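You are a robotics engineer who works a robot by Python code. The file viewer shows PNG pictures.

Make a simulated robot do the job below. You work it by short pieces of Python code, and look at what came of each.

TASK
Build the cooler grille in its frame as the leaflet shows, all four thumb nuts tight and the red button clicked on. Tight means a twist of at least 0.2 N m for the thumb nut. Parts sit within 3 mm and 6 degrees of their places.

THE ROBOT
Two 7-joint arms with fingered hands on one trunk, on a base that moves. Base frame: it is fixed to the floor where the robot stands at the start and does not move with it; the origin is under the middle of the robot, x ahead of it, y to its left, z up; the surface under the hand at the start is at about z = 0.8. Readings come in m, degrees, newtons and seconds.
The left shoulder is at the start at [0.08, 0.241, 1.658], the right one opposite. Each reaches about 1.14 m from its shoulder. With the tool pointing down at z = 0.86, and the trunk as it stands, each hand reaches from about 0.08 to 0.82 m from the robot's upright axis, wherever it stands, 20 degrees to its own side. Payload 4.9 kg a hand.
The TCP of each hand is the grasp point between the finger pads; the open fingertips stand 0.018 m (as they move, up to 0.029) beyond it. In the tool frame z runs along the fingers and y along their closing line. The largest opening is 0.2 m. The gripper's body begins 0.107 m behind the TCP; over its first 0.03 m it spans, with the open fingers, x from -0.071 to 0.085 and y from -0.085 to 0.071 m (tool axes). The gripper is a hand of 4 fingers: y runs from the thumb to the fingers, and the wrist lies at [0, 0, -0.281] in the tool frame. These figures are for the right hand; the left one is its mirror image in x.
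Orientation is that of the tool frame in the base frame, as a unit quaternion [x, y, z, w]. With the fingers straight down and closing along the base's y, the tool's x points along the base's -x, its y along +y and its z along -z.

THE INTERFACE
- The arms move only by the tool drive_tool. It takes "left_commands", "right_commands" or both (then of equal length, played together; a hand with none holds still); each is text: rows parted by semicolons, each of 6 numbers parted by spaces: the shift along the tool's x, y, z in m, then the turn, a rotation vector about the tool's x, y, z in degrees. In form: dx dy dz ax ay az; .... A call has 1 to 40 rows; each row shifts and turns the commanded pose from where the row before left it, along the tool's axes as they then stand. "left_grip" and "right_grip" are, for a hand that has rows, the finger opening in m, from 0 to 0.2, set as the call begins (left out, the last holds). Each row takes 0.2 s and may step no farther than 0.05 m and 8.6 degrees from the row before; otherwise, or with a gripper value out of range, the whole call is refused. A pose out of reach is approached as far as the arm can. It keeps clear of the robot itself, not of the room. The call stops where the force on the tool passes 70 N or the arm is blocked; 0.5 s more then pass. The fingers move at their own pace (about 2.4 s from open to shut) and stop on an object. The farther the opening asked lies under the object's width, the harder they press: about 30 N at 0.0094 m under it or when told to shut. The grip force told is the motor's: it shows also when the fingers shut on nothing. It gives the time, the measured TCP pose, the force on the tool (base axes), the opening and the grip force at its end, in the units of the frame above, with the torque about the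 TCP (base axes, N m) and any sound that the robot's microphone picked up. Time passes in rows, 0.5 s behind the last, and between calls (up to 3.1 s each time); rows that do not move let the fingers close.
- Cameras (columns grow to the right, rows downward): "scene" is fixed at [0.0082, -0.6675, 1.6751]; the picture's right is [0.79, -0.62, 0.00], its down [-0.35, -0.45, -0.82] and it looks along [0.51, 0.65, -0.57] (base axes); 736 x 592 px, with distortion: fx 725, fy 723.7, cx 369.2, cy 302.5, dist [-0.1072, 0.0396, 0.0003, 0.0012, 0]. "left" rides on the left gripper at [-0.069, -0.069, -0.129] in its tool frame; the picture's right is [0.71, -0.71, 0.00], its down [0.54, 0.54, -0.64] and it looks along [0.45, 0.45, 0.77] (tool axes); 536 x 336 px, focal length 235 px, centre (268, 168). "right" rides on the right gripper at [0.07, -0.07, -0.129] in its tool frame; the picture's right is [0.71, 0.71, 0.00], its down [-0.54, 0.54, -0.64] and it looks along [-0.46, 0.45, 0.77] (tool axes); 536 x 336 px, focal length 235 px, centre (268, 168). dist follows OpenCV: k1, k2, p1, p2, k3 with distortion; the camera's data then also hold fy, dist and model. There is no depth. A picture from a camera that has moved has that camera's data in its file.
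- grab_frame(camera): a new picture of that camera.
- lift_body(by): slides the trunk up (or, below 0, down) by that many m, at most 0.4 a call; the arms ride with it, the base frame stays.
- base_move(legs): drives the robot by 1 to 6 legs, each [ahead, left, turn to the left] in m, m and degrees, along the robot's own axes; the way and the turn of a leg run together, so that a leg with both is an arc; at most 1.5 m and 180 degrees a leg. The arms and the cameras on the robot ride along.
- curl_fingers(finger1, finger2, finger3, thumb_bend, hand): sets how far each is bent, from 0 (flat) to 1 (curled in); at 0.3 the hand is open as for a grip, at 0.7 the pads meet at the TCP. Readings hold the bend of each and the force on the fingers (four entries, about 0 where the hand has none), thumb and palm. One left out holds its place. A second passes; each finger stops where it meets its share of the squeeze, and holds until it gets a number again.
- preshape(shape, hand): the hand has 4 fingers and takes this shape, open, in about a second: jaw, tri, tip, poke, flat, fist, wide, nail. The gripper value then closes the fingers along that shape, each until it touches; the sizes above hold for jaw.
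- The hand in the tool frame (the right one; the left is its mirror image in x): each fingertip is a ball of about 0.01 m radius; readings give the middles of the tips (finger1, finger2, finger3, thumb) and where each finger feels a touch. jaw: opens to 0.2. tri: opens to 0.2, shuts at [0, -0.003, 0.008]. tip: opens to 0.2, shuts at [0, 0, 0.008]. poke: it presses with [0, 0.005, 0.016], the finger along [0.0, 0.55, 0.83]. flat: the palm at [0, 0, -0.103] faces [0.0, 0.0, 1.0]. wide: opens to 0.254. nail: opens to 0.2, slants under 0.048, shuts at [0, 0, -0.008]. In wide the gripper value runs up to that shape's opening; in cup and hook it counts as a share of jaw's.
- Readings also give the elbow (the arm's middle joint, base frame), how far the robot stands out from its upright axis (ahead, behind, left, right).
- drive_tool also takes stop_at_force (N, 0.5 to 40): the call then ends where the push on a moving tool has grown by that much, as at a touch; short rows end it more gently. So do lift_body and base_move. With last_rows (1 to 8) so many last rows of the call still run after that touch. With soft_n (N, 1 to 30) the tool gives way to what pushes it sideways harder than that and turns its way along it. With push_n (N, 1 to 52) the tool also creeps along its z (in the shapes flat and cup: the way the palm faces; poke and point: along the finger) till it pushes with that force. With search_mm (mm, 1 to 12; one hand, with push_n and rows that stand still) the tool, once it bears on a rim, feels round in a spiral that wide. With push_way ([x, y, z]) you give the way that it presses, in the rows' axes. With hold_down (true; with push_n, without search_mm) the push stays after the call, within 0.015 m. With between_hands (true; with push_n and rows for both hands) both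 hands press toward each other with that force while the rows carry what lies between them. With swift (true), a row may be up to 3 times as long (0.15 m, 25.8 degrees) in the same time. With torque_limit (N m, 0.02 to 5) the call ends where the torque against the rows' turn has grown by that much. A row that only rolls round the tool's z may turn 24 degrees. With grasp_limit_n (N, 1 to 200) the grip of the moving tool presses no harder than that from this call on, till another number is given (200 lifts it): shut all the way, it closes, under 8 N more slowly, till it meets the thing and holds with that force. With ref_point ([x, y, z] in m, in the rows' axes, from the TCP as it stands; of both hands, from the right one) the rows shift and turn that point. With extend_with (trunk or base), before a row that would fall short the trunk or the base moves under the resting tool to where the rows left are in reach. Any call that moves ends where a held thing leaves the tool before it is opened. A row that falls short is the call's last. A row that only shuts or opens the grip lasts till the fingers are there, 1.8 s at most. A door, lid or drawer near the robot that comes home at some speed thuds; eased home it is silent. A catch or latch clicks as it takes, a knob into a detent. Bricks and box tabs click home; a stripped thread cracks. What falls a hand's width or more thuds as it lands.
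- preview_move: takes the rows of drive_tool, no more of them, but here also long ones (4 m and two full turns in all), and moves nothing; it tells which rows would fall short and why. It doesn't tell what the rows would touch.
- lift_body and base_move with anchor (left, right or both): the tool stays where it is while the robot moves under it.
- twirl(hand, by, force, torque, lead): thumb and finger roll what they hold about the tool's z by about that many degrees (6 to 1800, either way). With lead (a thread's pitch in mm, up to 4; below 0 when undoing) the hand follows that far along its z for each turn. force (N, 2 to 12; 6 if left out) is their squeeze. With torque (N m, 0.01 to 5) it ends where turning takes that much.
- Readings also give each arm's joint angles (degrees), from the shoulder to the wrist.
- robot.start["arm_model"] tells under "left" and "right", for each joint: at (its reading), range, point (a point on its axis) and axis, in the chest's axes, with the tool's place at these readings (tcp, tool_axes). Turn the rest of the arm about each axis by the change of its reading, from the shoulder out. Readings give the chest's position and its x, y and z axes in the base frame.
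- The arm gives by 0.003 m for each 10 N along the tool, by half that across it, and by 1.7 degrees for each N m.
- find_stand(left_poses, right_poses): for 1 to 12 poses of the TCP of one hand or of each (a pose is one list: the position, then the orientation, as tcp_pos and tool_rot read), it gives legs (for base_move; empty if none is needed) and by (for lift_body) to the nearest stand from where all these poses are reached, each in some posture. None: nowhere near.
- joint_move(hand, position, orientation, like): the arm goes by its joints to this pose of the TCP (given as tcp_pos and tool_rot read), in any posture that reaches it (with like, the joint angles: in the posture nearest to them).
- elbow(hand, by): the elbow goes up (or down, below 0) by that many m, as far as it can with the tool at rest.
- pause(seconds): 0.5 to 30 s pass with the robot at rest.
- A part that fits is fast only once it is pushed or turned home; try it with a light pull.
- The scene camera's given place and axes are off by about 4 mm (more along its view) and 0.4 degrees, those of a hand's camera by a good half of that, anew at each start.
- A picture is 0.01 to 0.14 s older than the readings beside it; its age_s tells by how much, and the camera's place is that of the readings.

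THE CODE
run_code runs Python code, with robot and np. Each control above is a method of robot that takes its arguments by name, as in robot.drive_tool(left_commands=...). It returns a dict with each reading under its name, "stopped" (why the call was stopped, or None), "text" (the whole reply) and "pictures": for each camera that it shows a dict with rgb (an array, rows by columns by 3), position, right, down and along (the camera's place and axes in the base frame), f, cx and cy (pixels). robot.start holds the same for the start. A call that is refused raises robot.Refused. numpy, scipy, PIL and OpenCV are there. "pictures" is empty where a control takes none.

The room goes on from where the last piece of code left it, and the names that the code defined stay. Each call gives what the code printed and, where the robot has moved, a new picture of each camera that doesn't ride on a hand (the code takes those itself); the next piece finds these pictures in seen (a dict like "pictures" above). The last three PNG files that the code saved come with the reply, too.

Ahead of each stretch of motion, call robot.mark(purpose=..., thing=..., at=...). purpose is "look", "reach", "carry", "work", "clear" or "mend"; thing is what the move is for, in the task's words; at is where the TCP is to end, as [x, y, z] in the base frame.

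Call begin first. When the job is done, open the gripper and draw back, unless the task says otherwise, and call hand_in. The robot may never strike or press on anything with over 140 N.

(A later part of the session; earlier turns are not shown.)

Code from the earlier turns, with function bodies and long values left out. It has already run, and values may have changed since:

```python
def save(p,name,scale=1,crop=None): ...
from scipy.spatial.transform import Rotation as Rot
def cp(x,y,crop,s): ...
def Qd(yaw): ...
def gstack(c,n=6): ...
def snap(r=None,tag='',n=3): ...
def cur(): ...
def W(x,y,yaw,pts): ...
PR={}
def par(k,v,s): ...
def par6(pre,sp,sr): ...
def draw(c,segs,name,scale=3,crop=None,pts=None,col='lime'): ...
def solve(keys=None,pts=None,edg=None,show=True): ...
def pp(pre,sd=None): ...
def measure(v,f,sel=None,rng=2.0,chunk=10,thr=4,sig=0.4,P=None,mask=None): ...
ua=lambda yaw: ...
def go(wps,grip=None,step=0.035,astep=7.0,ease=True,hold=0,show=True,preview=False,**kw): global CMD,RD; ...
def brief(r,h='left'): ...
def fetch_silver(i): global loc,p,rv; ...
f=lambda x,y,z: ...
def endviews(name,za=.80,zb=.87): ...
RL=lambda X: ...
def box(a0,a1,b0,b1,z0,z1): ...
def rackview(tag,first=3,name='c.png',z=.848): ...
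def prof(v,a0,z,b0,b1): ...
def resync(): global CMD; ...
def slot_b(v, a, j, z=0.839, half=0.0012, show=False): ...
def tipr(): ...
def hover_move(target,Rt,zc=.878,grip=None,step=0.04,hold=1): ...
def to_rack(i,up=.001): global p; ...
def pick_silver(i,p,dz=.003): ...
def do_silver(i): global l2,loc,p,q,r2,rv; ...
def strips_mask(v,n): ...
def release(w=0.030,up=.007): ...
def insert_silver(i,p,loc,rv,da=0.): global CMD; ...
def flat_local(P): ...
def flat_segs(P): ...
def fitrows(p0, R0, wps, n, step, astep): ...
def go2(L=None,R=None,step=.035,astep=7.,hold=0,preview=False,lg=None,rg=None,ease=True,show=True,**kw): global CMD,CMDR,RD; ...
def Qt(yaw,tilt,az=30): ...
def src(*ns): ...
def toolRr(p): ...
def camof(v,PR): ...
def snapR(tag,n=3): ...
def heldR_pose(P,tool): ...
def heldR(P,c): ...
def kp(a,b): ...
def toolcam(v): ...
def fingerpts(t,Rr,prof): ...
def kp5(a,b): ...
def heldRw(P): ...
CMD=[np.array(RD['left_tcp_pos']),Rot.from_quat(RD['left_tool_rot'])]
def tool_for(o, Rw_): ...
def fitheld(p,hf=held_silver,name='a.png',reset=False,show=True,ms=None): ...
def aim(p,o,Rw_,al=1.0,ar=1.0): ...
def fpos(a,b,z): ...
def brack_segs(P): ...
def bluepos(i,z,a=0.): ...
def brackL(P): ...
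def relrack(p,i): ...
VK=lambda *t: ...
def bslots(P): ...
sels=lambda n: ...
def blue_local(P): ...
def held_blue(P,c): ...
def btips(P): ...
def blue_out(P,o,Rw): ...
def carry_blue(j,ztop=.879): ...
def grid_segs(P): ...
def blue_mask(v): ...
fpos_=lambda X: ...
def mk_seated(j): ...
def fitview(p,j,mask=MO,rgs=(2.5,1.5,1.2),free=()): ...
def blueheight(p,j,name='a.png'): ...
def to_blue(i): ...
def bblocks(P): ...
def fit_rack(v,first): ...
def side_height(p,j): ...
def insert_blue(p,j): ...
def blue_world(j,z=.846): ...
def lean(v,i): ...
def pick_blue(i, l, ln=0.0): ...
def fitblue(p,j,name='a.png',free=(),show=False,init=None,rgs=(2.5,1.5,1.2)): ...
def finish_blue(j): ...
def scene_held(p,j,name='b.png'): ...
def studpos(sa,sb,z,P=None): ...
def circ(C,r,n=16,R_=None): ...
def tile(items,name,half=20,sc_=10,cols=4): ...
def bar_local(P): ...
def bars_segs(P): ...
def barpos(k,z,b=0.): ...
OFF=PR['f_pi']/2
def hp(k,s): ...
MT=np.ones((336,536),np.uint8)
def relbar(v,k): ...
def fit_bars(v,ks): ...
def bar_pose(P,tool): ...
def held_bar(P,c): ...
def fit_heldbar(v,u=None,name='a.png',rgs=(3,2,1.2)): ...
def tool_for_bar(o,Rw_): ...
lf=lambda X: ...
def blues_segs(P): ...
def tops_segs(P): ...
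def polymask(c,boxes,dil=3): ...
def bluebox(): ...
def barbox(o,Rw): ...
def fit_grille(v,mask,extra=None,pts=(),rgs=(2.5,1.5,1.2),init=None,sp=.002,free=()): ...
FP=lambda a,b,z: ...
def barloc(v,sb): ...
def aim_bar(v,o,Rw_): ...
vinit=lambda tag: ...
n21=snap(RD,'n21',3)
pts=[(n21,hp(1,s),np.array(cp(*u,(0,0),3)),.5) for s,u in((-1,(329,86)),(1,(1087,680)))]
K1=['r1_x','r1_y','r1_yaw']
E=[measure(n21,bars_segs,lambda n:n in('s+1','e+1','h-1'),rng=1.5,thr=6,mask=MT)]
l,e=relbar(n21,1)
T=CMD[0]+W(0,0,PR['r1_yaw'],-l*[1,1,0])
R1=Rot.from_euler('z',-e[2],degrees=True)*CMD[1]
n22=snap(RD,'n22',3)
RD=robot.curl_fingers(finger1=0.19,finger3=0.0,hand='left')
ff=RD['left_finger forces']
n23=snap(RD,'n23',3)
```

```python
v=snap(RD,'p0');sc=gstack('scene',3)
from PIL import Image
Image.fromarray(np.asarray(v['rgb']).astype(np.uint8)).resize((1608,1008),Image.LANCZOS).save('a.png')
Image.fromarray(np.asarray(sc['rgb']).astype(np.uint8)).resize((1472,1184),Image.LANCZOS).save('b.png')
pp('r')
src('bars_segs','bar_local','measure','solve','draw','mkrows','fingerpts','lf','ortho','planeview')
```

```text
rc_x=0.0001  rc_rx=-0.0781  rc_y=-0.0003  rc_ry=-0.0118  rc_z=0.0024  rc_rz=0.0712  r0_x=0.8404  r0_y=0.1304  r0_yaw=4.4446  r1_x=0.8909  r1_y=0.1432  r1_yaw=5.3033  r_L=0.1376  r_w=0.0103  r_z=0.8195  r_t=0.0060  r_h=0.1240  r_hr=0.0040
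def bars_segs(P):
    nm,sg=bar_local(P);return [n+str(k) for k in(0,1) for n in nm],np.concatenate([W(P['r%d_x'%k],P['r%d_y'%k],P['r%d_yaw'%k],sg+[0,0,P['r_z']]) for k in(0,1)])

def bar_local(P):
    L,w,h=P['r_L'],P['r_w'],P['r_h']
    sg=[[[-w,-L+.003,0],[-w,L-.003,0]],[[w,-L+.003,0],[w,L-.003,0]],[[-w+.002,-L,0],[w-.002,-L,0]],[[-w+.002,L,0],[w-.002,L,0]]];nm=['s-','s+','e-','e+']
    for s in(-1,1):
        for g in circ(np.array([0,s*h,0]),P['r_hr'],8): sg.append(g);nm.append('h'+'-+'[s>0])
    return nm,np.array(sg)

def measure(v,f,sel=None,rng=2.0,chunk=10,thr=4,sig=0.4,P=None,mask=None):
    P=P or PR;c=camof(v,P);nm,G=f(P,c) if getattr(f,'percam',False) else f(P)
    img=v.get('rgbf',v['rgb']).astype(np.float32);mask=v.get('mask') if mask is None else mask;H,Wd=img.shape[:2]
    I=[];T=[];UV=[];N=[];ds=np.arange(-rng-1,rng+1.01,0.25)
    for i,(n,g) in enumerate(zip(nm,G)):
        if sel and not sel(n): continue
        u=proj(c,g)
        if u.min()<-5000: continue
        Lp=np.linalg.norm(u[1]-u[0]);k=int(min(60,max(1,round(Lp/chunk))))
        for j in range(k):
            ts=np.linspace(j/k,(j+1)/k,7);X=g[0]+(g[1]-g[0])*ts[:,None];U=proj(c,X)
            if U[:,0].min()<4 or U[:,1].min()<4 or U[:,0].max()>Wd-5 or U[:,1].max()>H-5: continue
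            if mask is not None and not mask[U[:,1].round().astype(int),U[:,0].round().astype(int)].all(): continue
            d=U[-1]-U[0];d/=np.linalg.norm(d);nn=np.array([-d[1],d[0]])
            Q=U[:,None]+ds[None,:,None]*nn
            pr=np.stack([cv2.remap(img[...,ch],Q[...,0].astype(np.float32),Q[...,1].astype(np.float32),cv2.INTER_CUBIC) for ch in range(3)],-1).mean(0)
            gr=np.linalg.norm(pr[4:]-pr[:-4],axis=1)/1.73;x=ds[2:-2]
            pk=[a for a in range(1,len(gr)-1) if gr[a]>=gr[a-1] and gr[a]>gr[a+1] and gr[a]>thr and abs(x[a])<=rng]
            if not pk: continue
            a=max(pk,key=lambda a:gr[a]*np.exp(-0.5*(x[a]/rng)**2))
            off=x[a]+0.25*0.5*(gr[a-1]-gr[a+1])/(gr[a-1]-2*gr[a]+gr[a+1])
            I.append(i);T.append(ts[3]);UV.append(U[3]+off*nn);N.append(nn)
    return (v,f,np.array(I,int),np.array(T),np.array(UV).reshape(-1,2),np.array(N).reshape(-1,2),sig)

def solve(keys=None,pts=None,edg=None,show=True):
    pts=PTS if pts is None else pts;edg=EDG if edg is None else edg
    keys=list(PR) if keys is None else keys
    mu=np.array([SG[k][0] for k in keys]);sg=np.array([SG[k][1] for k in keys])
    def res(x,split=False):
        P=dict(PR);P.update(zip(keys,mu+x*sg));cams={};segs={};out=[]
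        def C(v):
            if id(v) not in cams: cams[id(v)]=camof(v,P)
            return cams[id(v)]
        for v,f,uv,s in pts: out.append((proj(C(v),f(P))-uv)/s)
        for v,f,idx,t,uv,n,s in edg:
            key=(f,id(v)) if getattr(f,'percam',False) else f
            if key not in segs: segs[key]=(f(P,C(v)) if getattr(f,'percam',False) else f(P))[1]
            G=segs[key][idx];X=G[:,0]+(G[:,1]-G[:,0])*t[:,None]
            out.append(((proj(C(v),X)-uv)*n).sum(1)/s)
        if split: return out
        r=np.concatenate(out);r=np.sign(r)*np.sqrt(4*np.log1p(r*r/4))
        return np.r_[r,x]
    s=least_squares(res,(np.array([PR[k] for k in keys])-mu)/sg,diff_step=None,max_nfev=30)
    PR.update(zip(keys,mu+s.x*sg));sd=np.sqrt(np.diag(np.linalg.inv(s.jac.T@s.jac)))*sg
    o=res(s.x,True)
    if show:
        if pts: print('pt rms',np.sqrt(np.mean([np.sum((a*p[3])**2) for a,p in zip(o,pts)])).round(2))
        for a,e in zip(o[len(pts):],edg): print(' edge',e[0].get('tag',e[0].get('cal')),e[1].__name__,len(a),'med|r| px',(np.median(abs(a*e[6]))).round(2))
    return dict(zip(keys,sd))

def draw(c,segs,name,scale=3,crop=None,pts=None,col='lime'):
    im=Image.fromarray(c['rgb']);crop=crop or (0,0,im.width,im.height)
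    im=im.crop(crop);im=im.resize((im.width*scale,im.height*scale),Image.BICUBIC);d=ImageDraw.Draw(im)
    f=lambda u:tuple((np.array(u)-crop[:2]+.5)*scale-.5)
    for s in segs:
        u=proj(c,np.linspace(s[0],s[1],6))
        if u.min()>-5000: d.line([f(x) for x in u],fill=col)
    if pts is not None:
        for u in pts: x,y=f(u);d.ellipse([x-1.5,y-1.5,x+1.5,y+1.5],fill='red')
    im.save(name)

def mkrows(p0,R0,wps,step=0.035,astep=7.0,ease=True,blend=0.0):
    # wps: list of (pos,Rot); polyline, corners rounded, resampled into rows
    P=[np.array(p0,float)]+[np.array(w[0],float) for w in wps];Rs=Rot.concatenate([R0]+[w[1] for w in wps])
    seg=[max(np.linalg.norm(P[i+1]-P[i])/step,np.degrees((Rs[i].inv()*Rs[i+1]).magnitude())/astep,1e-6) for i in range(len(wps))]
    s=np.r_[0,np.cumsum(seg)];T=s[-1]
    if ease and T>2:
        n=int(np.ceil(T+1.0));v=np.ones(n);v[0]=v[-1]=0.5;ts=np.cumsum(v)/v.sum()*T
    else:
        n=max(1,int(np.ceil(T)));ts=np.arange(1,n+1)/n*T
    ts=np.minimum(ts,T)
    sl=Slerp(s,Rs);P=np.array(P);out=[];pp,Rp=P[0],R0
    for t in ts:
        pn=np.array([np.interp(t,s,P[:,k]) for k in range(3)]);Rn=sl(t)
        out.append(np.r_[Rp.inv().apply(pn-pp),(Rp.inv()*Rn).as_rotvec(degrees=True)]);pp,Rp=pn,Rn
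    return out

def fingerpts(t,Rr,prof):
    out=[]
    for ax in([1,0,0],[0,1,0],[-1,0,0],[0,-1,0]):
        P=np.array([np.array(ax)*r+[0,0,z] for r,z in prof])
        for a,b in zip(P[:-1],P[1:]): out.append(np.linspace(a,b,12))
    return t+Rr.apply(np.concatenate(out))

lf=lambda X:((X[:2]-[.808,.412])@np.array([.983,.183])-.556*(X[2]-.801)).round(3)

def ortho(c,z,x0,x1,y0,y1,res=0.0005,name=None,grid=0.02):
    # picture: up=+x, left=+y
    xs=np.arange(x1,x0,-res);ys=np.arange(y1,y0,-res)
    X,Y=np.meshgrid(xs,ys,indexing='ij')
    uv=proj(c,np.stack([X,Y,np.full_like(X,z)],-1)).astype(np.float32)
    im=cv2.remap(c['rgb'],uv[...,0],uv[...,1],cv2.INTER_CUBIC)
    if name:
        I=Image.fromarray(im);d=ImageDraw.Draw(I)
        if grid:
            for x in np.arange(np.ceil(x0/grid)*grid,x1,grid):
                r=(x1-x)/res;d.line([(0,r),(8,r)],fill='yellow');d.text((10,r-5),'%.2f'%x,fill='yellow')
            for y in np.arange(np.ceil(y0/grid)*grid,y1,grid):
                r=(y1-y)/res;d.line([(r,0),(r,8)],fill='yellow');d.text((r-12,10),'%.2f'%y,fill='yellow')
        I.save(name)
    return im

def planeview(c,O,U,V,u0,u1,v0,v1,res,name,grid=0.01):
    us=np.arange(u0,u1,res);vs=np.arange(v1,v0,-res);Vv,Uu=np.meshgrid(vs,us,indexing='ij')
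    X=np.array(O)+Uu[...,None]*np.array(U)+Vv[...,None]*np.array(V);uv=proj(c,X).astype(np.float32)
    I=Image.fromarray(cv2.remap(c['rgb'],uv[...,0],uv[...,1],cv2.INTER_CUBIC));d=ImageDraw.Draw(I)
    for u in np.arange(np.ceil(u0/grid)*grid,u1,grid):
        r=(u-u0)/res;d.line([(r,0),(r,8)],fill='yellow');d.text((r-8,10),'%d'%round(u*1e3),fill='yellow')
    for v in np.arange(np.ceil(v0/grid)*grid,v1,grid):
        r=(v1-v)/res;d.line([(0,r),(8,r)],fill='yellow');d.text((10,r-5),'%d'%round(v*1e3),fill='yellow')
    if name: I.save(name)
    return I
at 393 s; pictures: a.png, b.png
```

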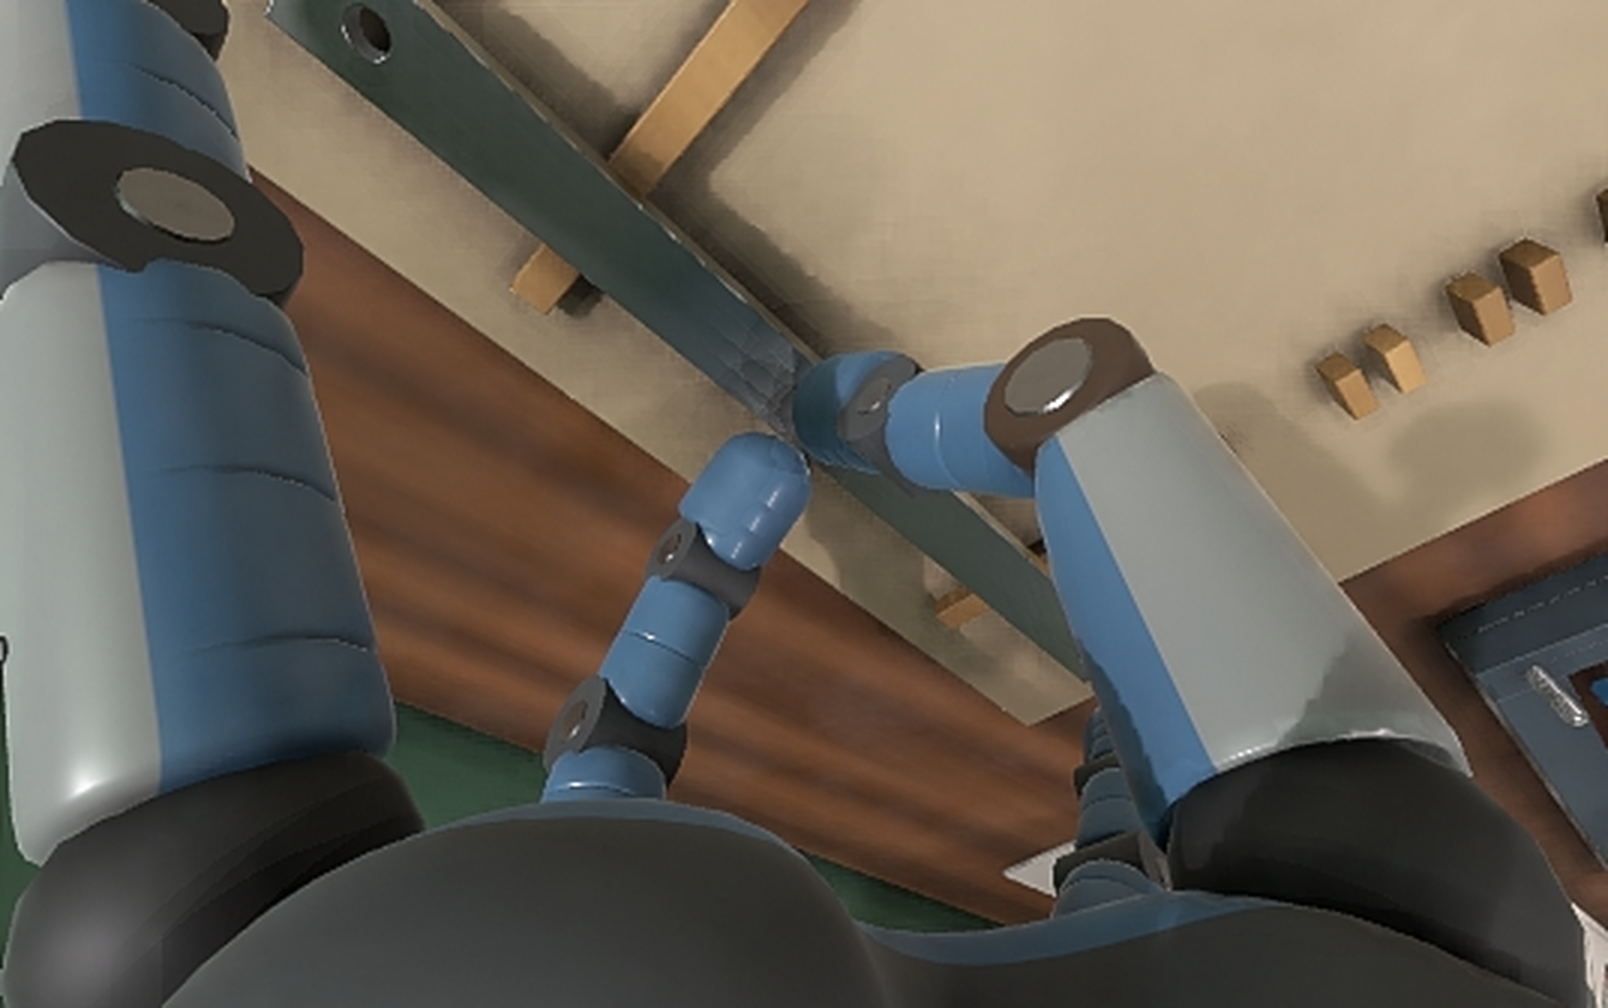

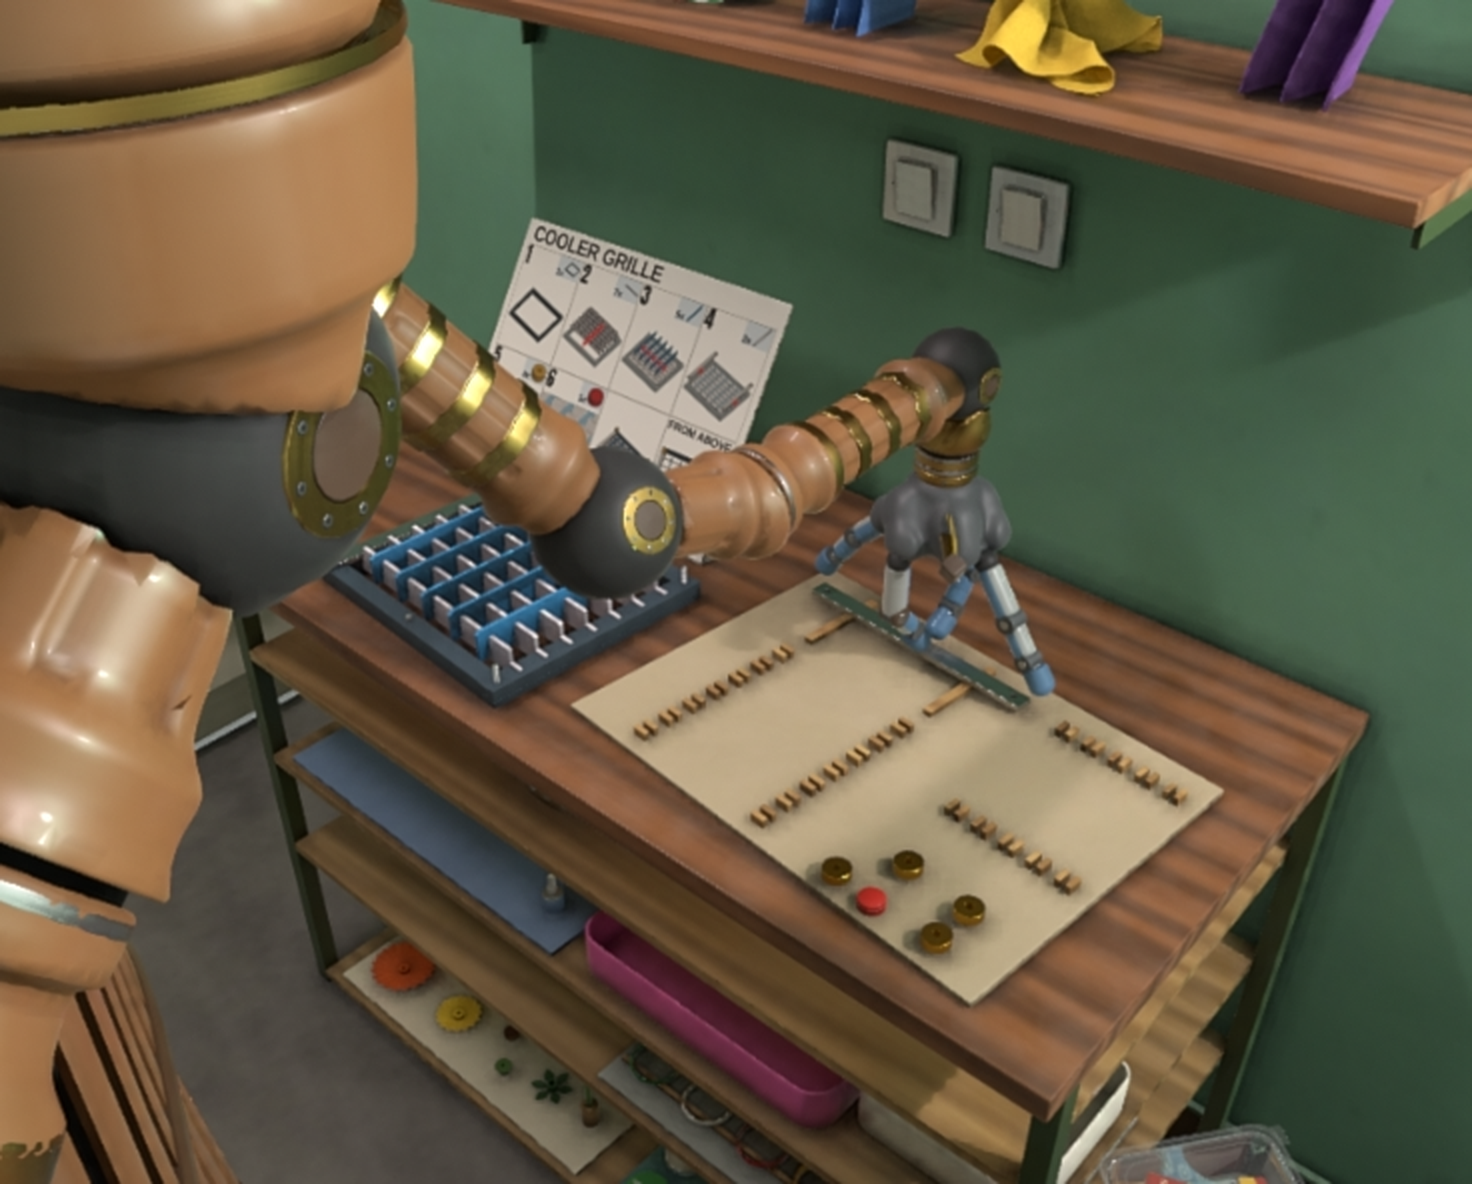

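```python
robot.mark(purpose='mend',thing='second flat bar',at=[0.892,0.126,0.82])
RD=robot.preshape(shape='nail',hand='left');brief(RD);print(RD['left_bend'])
v=snap(RD,'p1');par6('vp1_',.001,.1)
c=camof(v,PR);draw(c,bars_segs(PR)[1],'a.png',3)
```

```text
t 393.5  pos [0.8918, 0.1258, 0.8421] F [-1.0, -0.4, 0.4] T [0.01, 0.0, 0.0] w 0.1875 gf 0.1 ff [0.0, 0.0, 0.0, 0.1, 0.0]
   q [-18.2, 36.1, 46.1, 65.6, -25.2, -92.3, -5.0] tips [[-137.6, -0.4, -5.9], [-0.7, 103.3, 10.6], [145.7, 0.2, -14.0], [0.1, -105.5, 10.0]]
[0.0, 0.32, 0.0, 0.32]
at 394 s; pictures: scene, a.png
```

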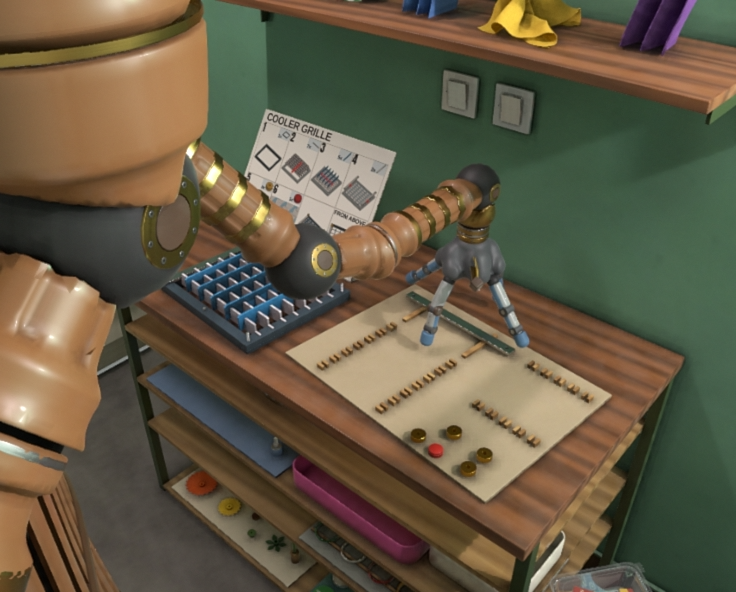

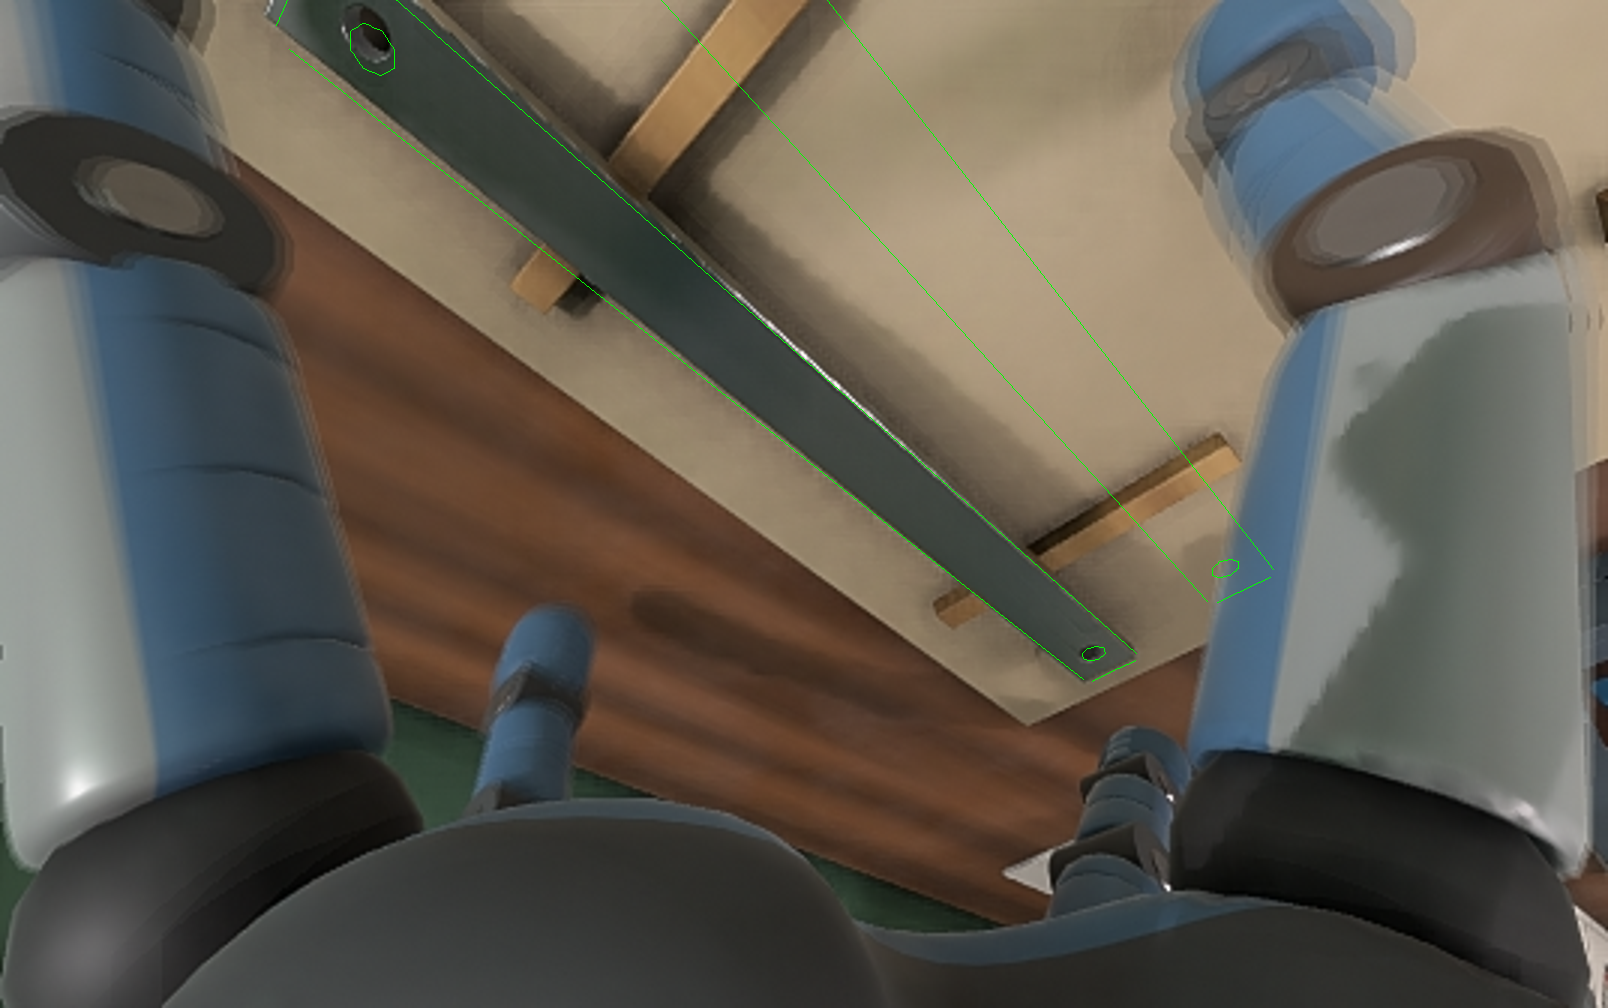

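```python
v=snap(RD,'p2');par6('vp2_',.0003,.05)
for k,s in(('r1_x',.005),('r1_y',.005),('r1_yaw',2)): par(k,PR[k],s)
pts=[(v,hp(1,-1),np.array(cp(368,33,(0,0),3)),.5),(v,hp(1,1),np.array(cp(1093,655,(0,0),3)),.5)]
solve(['r1_x','r1_y','r1_yaw'],pts,[])
for rg in(2,1.2):
    E=[measure(v,bars_segs,lambda n:n[2]=='1' and n[:2] in('s-','s+','e+','h-','h+'),rng=rg,thr=6,mask=np.ones((336,536),np.uint8))];sd=solve(['r1_x','r1_y','r1_yaw']+VK('p2'),[],E)
pp('r1',sd);pp('vp2',sd);relbar(v,1)
c=camof(v,PR);draw(c,bars_segs(PR)[1],'a.png',4,(70,0,400,250),E[0][4])
print([ (k,round(PR[k],4)) for k in PR if k.startswith('vn2')])
```

```text
pt rms 0.94
 edge p2 bars_segs 83 med|r| px 0.23
 edge p2 bars_segs 83 med|r| px 0.24
r1_x=0.8903(0.0003)  r1_y=0.1416(0.0003)  r1_yaw=4.8157(0.0622)
vp2_x=0.0000(0.0003)  vp2_rx=-0.0075(0.0479)  vp2_y=0.0000(0.0003)  vp2_ry=0.0038(0.0497)  vp2_z=0.0000(0.0002)  vp2_rz=0.0003(0.0500)  vp2_1_x=0.0000(0.0004)  vp2_1_rx=0.0000(0.0800)  vp2_1_y=0.0000(0.0004)  vp2_1_ry=0.0000(0.0800)  vp2_1_z=0.0000(0.0004)  vp2_1_rz=0.0000(0.0800)  vp2_1_34_x=0.0000(0.0004)  vp2_1_34_rx=0.0000(0.0800)  vp2_1_34_y=0.0000(0.0004)  vp2_1_34_ry=0.0000(0.0800)  vp2_1_34_z=0.0000(0.0004)  vp2_1_34_rz=0.0000(0.0800)  vp2_2_39_x=0.0000(0.0004)  vp2_2_39_rx=0.0000(0.0800)  vp2_2_39_y=0.0000(0.0004)  vp2_2_39_ry=0.0000(0.0800)  vp2_2_39_z=0.0000(0.0004)  vp2_2_39_rz=0.0000(0.0800)  vp2_3_43_x=0.0000(0.0004)  vp2_3_43_rx=0.0000(0.0800)  vp2_3_43_y=0.0000(0.0004)  vp2_3_43_ry=0.0000(0.0800)  vp2_3_43_z=0.0000(0.0004)  vp2_3_43_rz=0.0000(0.0800)  vp2_4_48_x=0.0000(0.0004)  vp2_4_48_rx=0.0000(0.0800)  vp2_4_48_y=0.0000(0.0004)  vp2_4_48_ry=0.0000(0.0800)  vp2_4_48_z=0.0000(0.0004)  vp2_4_48_rz=0.0000(0.0800)  vp2_5_52_x=0.0000(0.0004)  vp2_5_52_rx=0.0000(0.0800)  vp2_5_52_y=0.0000(0.0004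)  vp2_5_52_ry=0.0000(0.0800)  vp2_5_52_z=0.0000(0.0004)  vp2_5_52_rz=0.0000(0.0800)
tool rel. bar mm [ 0.61  1.22 22.73] deg [0.09 0.19 0.1 ]
[('vn2_x', np.float64(-0.0003)), ('vn2_rx', np.float64(0.0083)), ('vn2_y', np.float64(0.0002)), ('vn2_ry', np.float64(0.0119)), ('vn2_z', np.float64(-0.0003)), ('vn2_rz', np.float64(0.0042)), ('vn21_x', np.float64(0.0)), ('vn21_rx', np.float64(-0.0069)), ('vn21_y', np.float64(0.0)), ('vn21_ry', np.float64(0.0033)), ('vn21_z', np.float64(-0.0003)), ('vn21_rz', np.float64(-0.0003)), ('vn22_x', 0.0), ('vn22_rx', 0.0), ('vn22_y', 0.0), ('vn22_ry', 0.0), ('vn22_z', 0.0), ('vn22_rz', 0.0), ('vn23_x', 0.0), ('vn23_rx', 0.0), ('vn23_y', 0.0), ('vn23_ry', 0.0), ('vn23_z', 0.0), ('vn23_rz', 0.0)]
at 394 s; pictures: a.png
```

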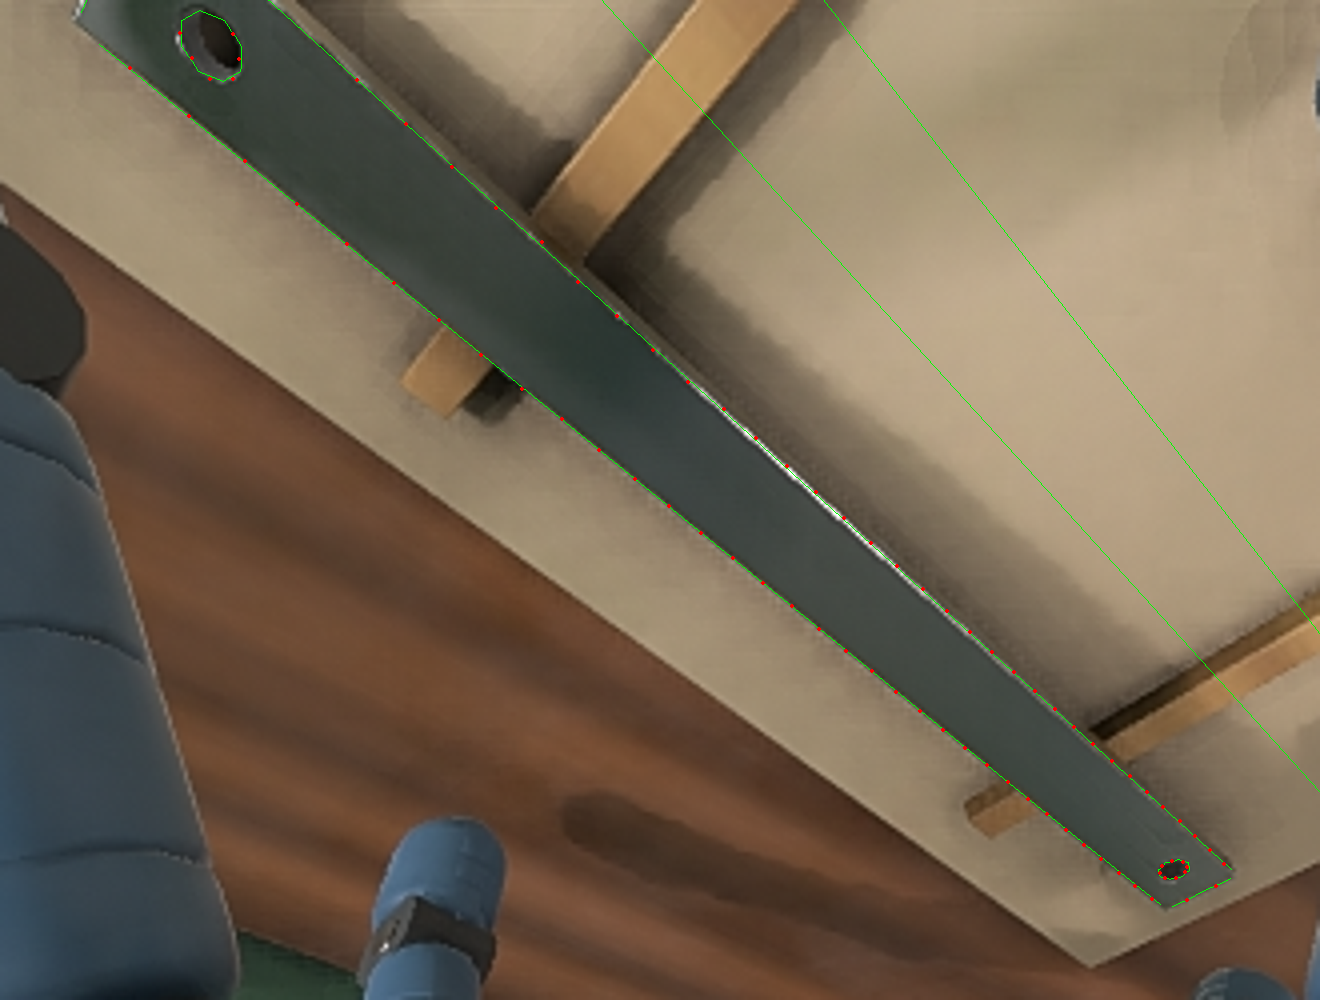

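```python
t,Rr=camof(v,PR)['tool']
T=barpos(1,0.840,-OFF);T[:2]+=(CMD[0]-t)[:2]
robot.mark(purpose='reach',thing='second flat bar',at=[0.891,0.126,0.822])
go([(T,Qd(PR['r1_yaw']-90))],grip=0.032,hold=5,grasp_limit_n=200)
print(RD['left_bend'],RD['left_shape'])
v=snap(RD,'p3');par6('vp3_',.0005,.1)
Image.fromarray(v['rgb']).resize((1608,1008),Image.LANCZOS).save('a.png')
sc=gstack('scene',4);Image.fromarray(sc['rgb']).crop((400,230,550,370)).resize((1200,1120),Image.BICUBIC).save('b.png')
```

```text
t 395.4  pos [0.8932, 0.1251, 0.841] F [0.0, -0.7, 0.1] T [-0.04, 0.02, 0.04] w 0.1102 gf 0.1 ff [0.0, 0.0, 0.0, 0.1, 0.1]
   q [-18.2, 36.1, 46.0, 65.3, -25.2, -92.1, -4.9] tips [[-140.9, -0.2, -8.8], [0.3, 59.2, 9.4], [146.0, 0.1, -12.3], [-0.3, -71.0, 8.2]]
   err mm [1.8 0.6 1. ] deg [0.08 0.08 0.13]
[0.0, 0.5, 0.0, 0.45] nail
at 397 s; pictures: scene, a.png, b.png
```

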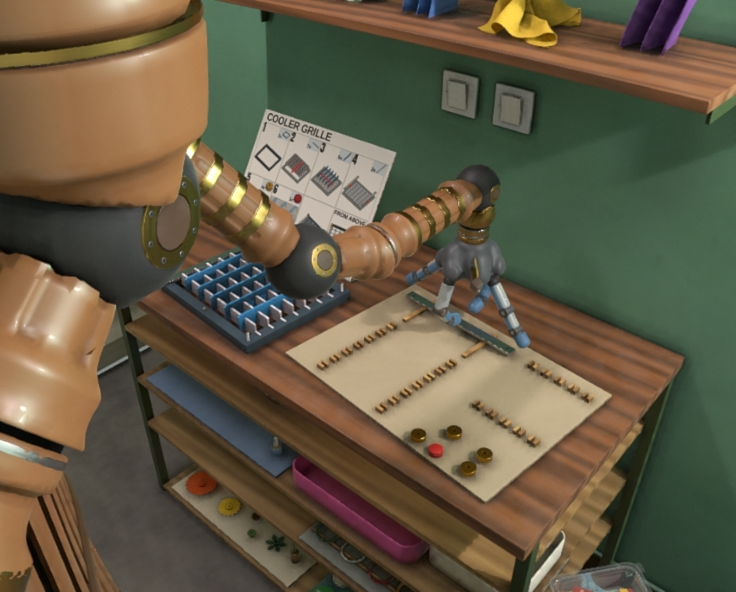

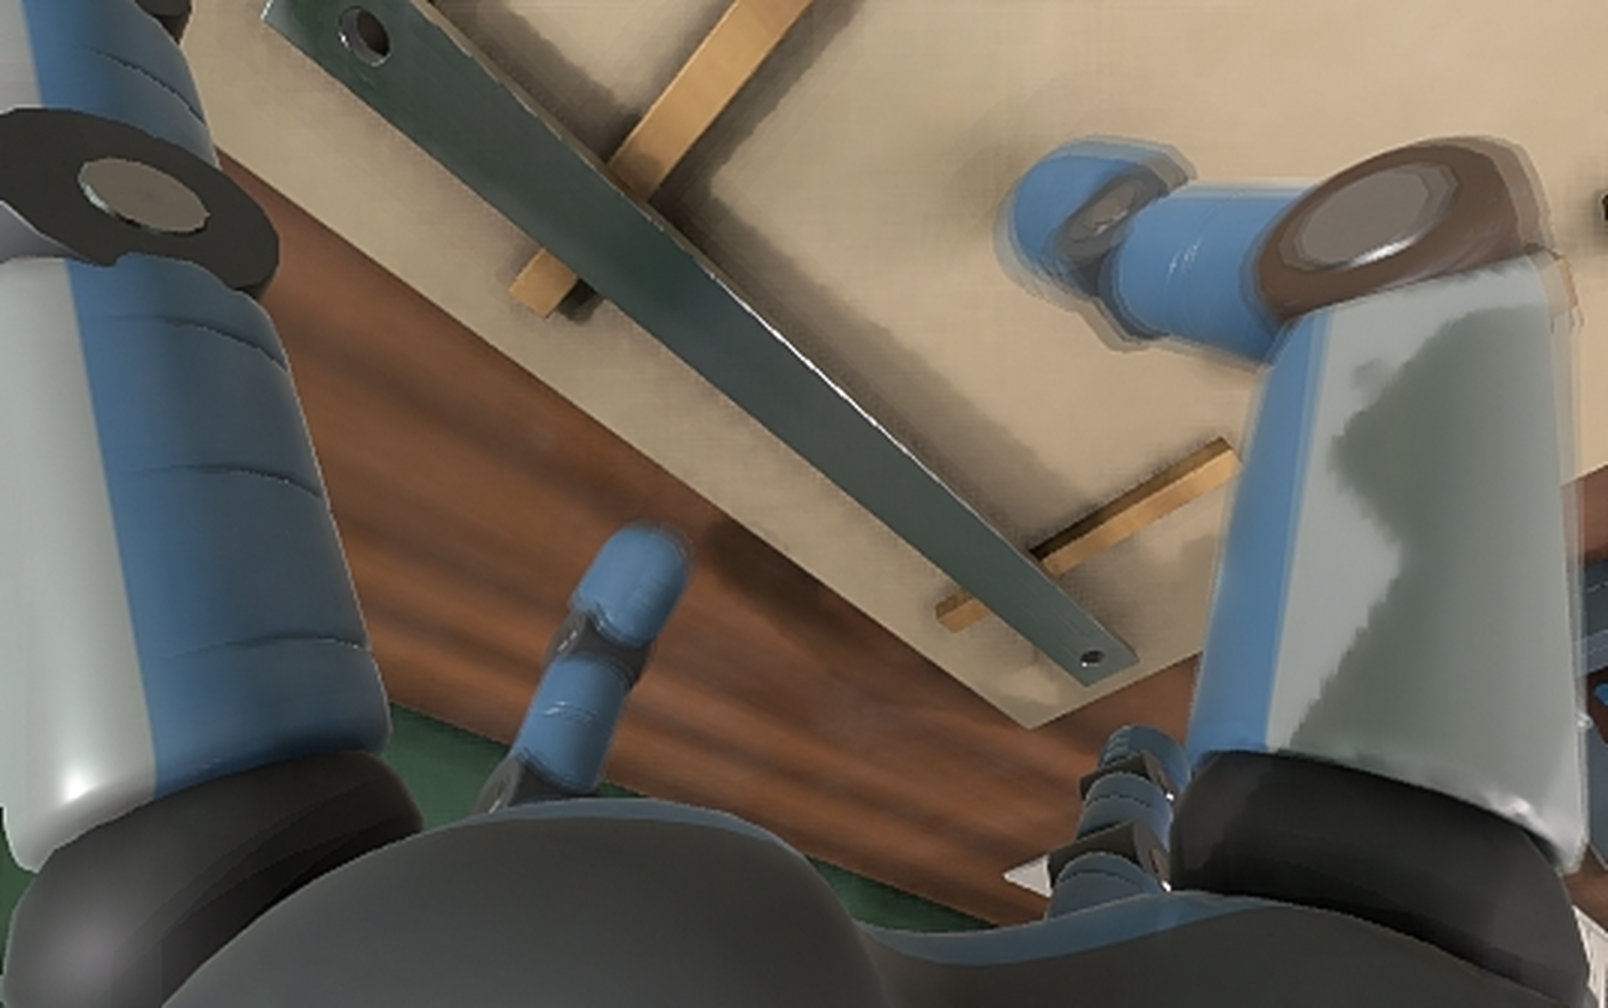

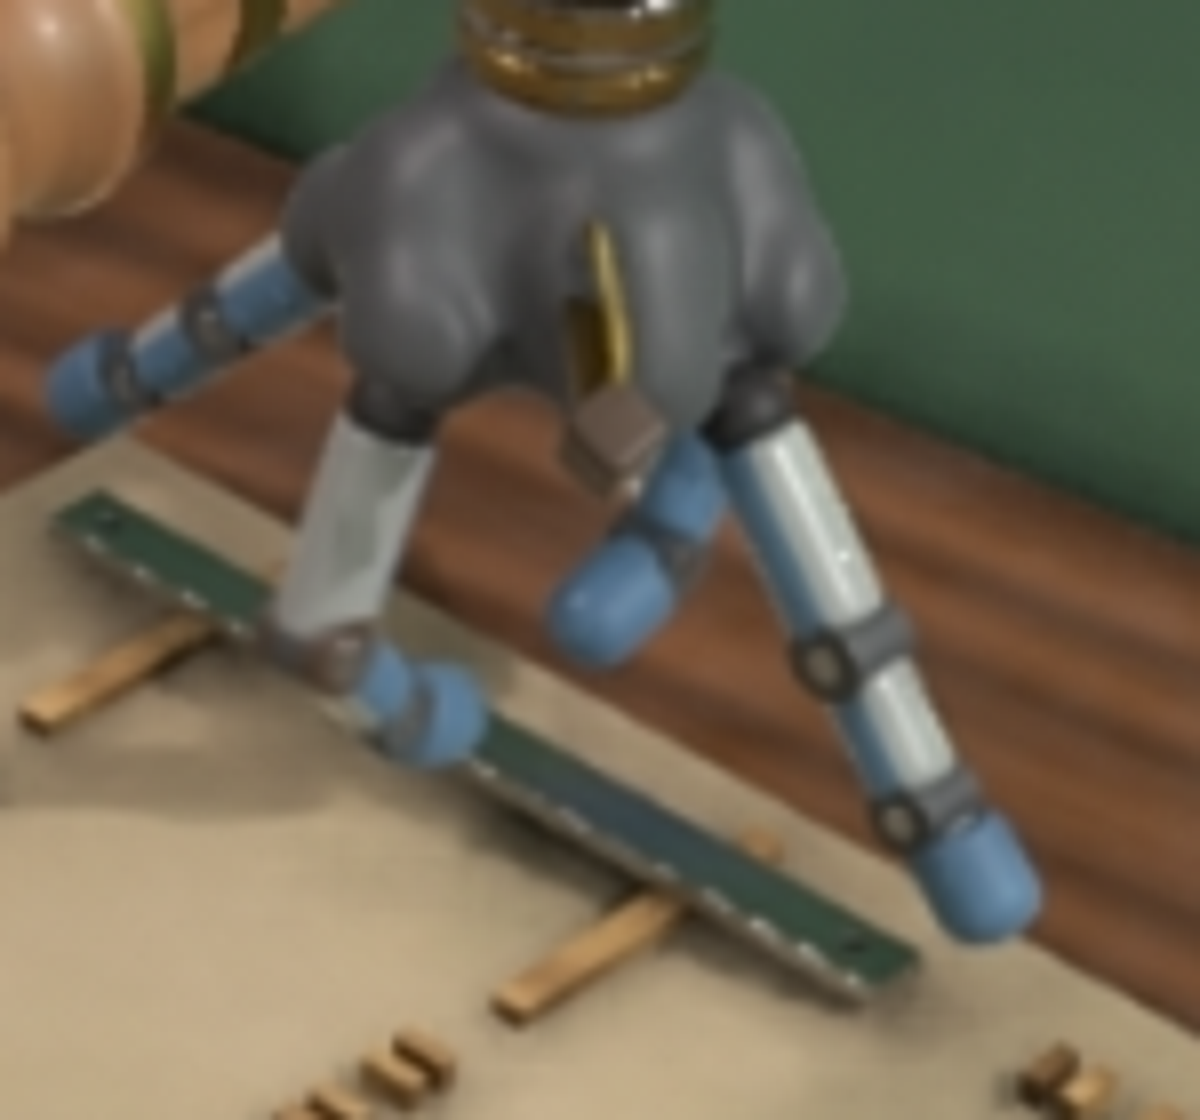

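```python
RD=robot.pause(seconds=0.5);brief(RD);print(RD['left_bend'])
v=snap(RD,'p4');par6('vp4_',.0005,.1)
Image.fromarray(v['rgb']).resize((1608,1008),Image.LANCZOS).save('a.png')
sc=gstack('scene',4);Image.fromarray(sc['rgb']).crop((400,230,550,370)).resize((1200,1120),Image.BICUBIC).save('b.png')
RD=robot.pause(seconds=0.5);brief(RD)
```

```text
t 397.3  pos [0.8932, 0.1251, 0.841] F [0.4, -0.4, -0.1] T [0.0, -0.02, -0.02] w 0.0329 gf 0.1 ff [0.1, 0.1, 0.0, 0.0, 0.0]
   q [-18.2, 36.1, 46.0, 65.3, -25.2, -92.1, -4.9] tips [[-145.2, 0.0, -12.6], [0.6, 26.0, -8.3], [146.0, 0.1, -12.3], [-0.4, -25.7, -7.8]]
[0.0, 0.7, 0.0, 0.58]
t 397.8  pos [0.8932, 0.1251, 0.841] F [1.2, 1.5, 0.3] T [0.0, 0.0, 0.0] w 0.0332 gf 0.1 ff [0.0, 0.0, 0.0, 0.0, 0.1]
   q [-18.2, 36.1, 46.0, 65.3, -25.2, -92.1, -4.9] tips [[-145.3, -0.6, -13.2], [0.6, 26.0, -8.3], [146.0, 0.1, -12.3], [-0.4, -25.7, -7.8]]
at 398 s; pictures: scene, a.png, b.png
```

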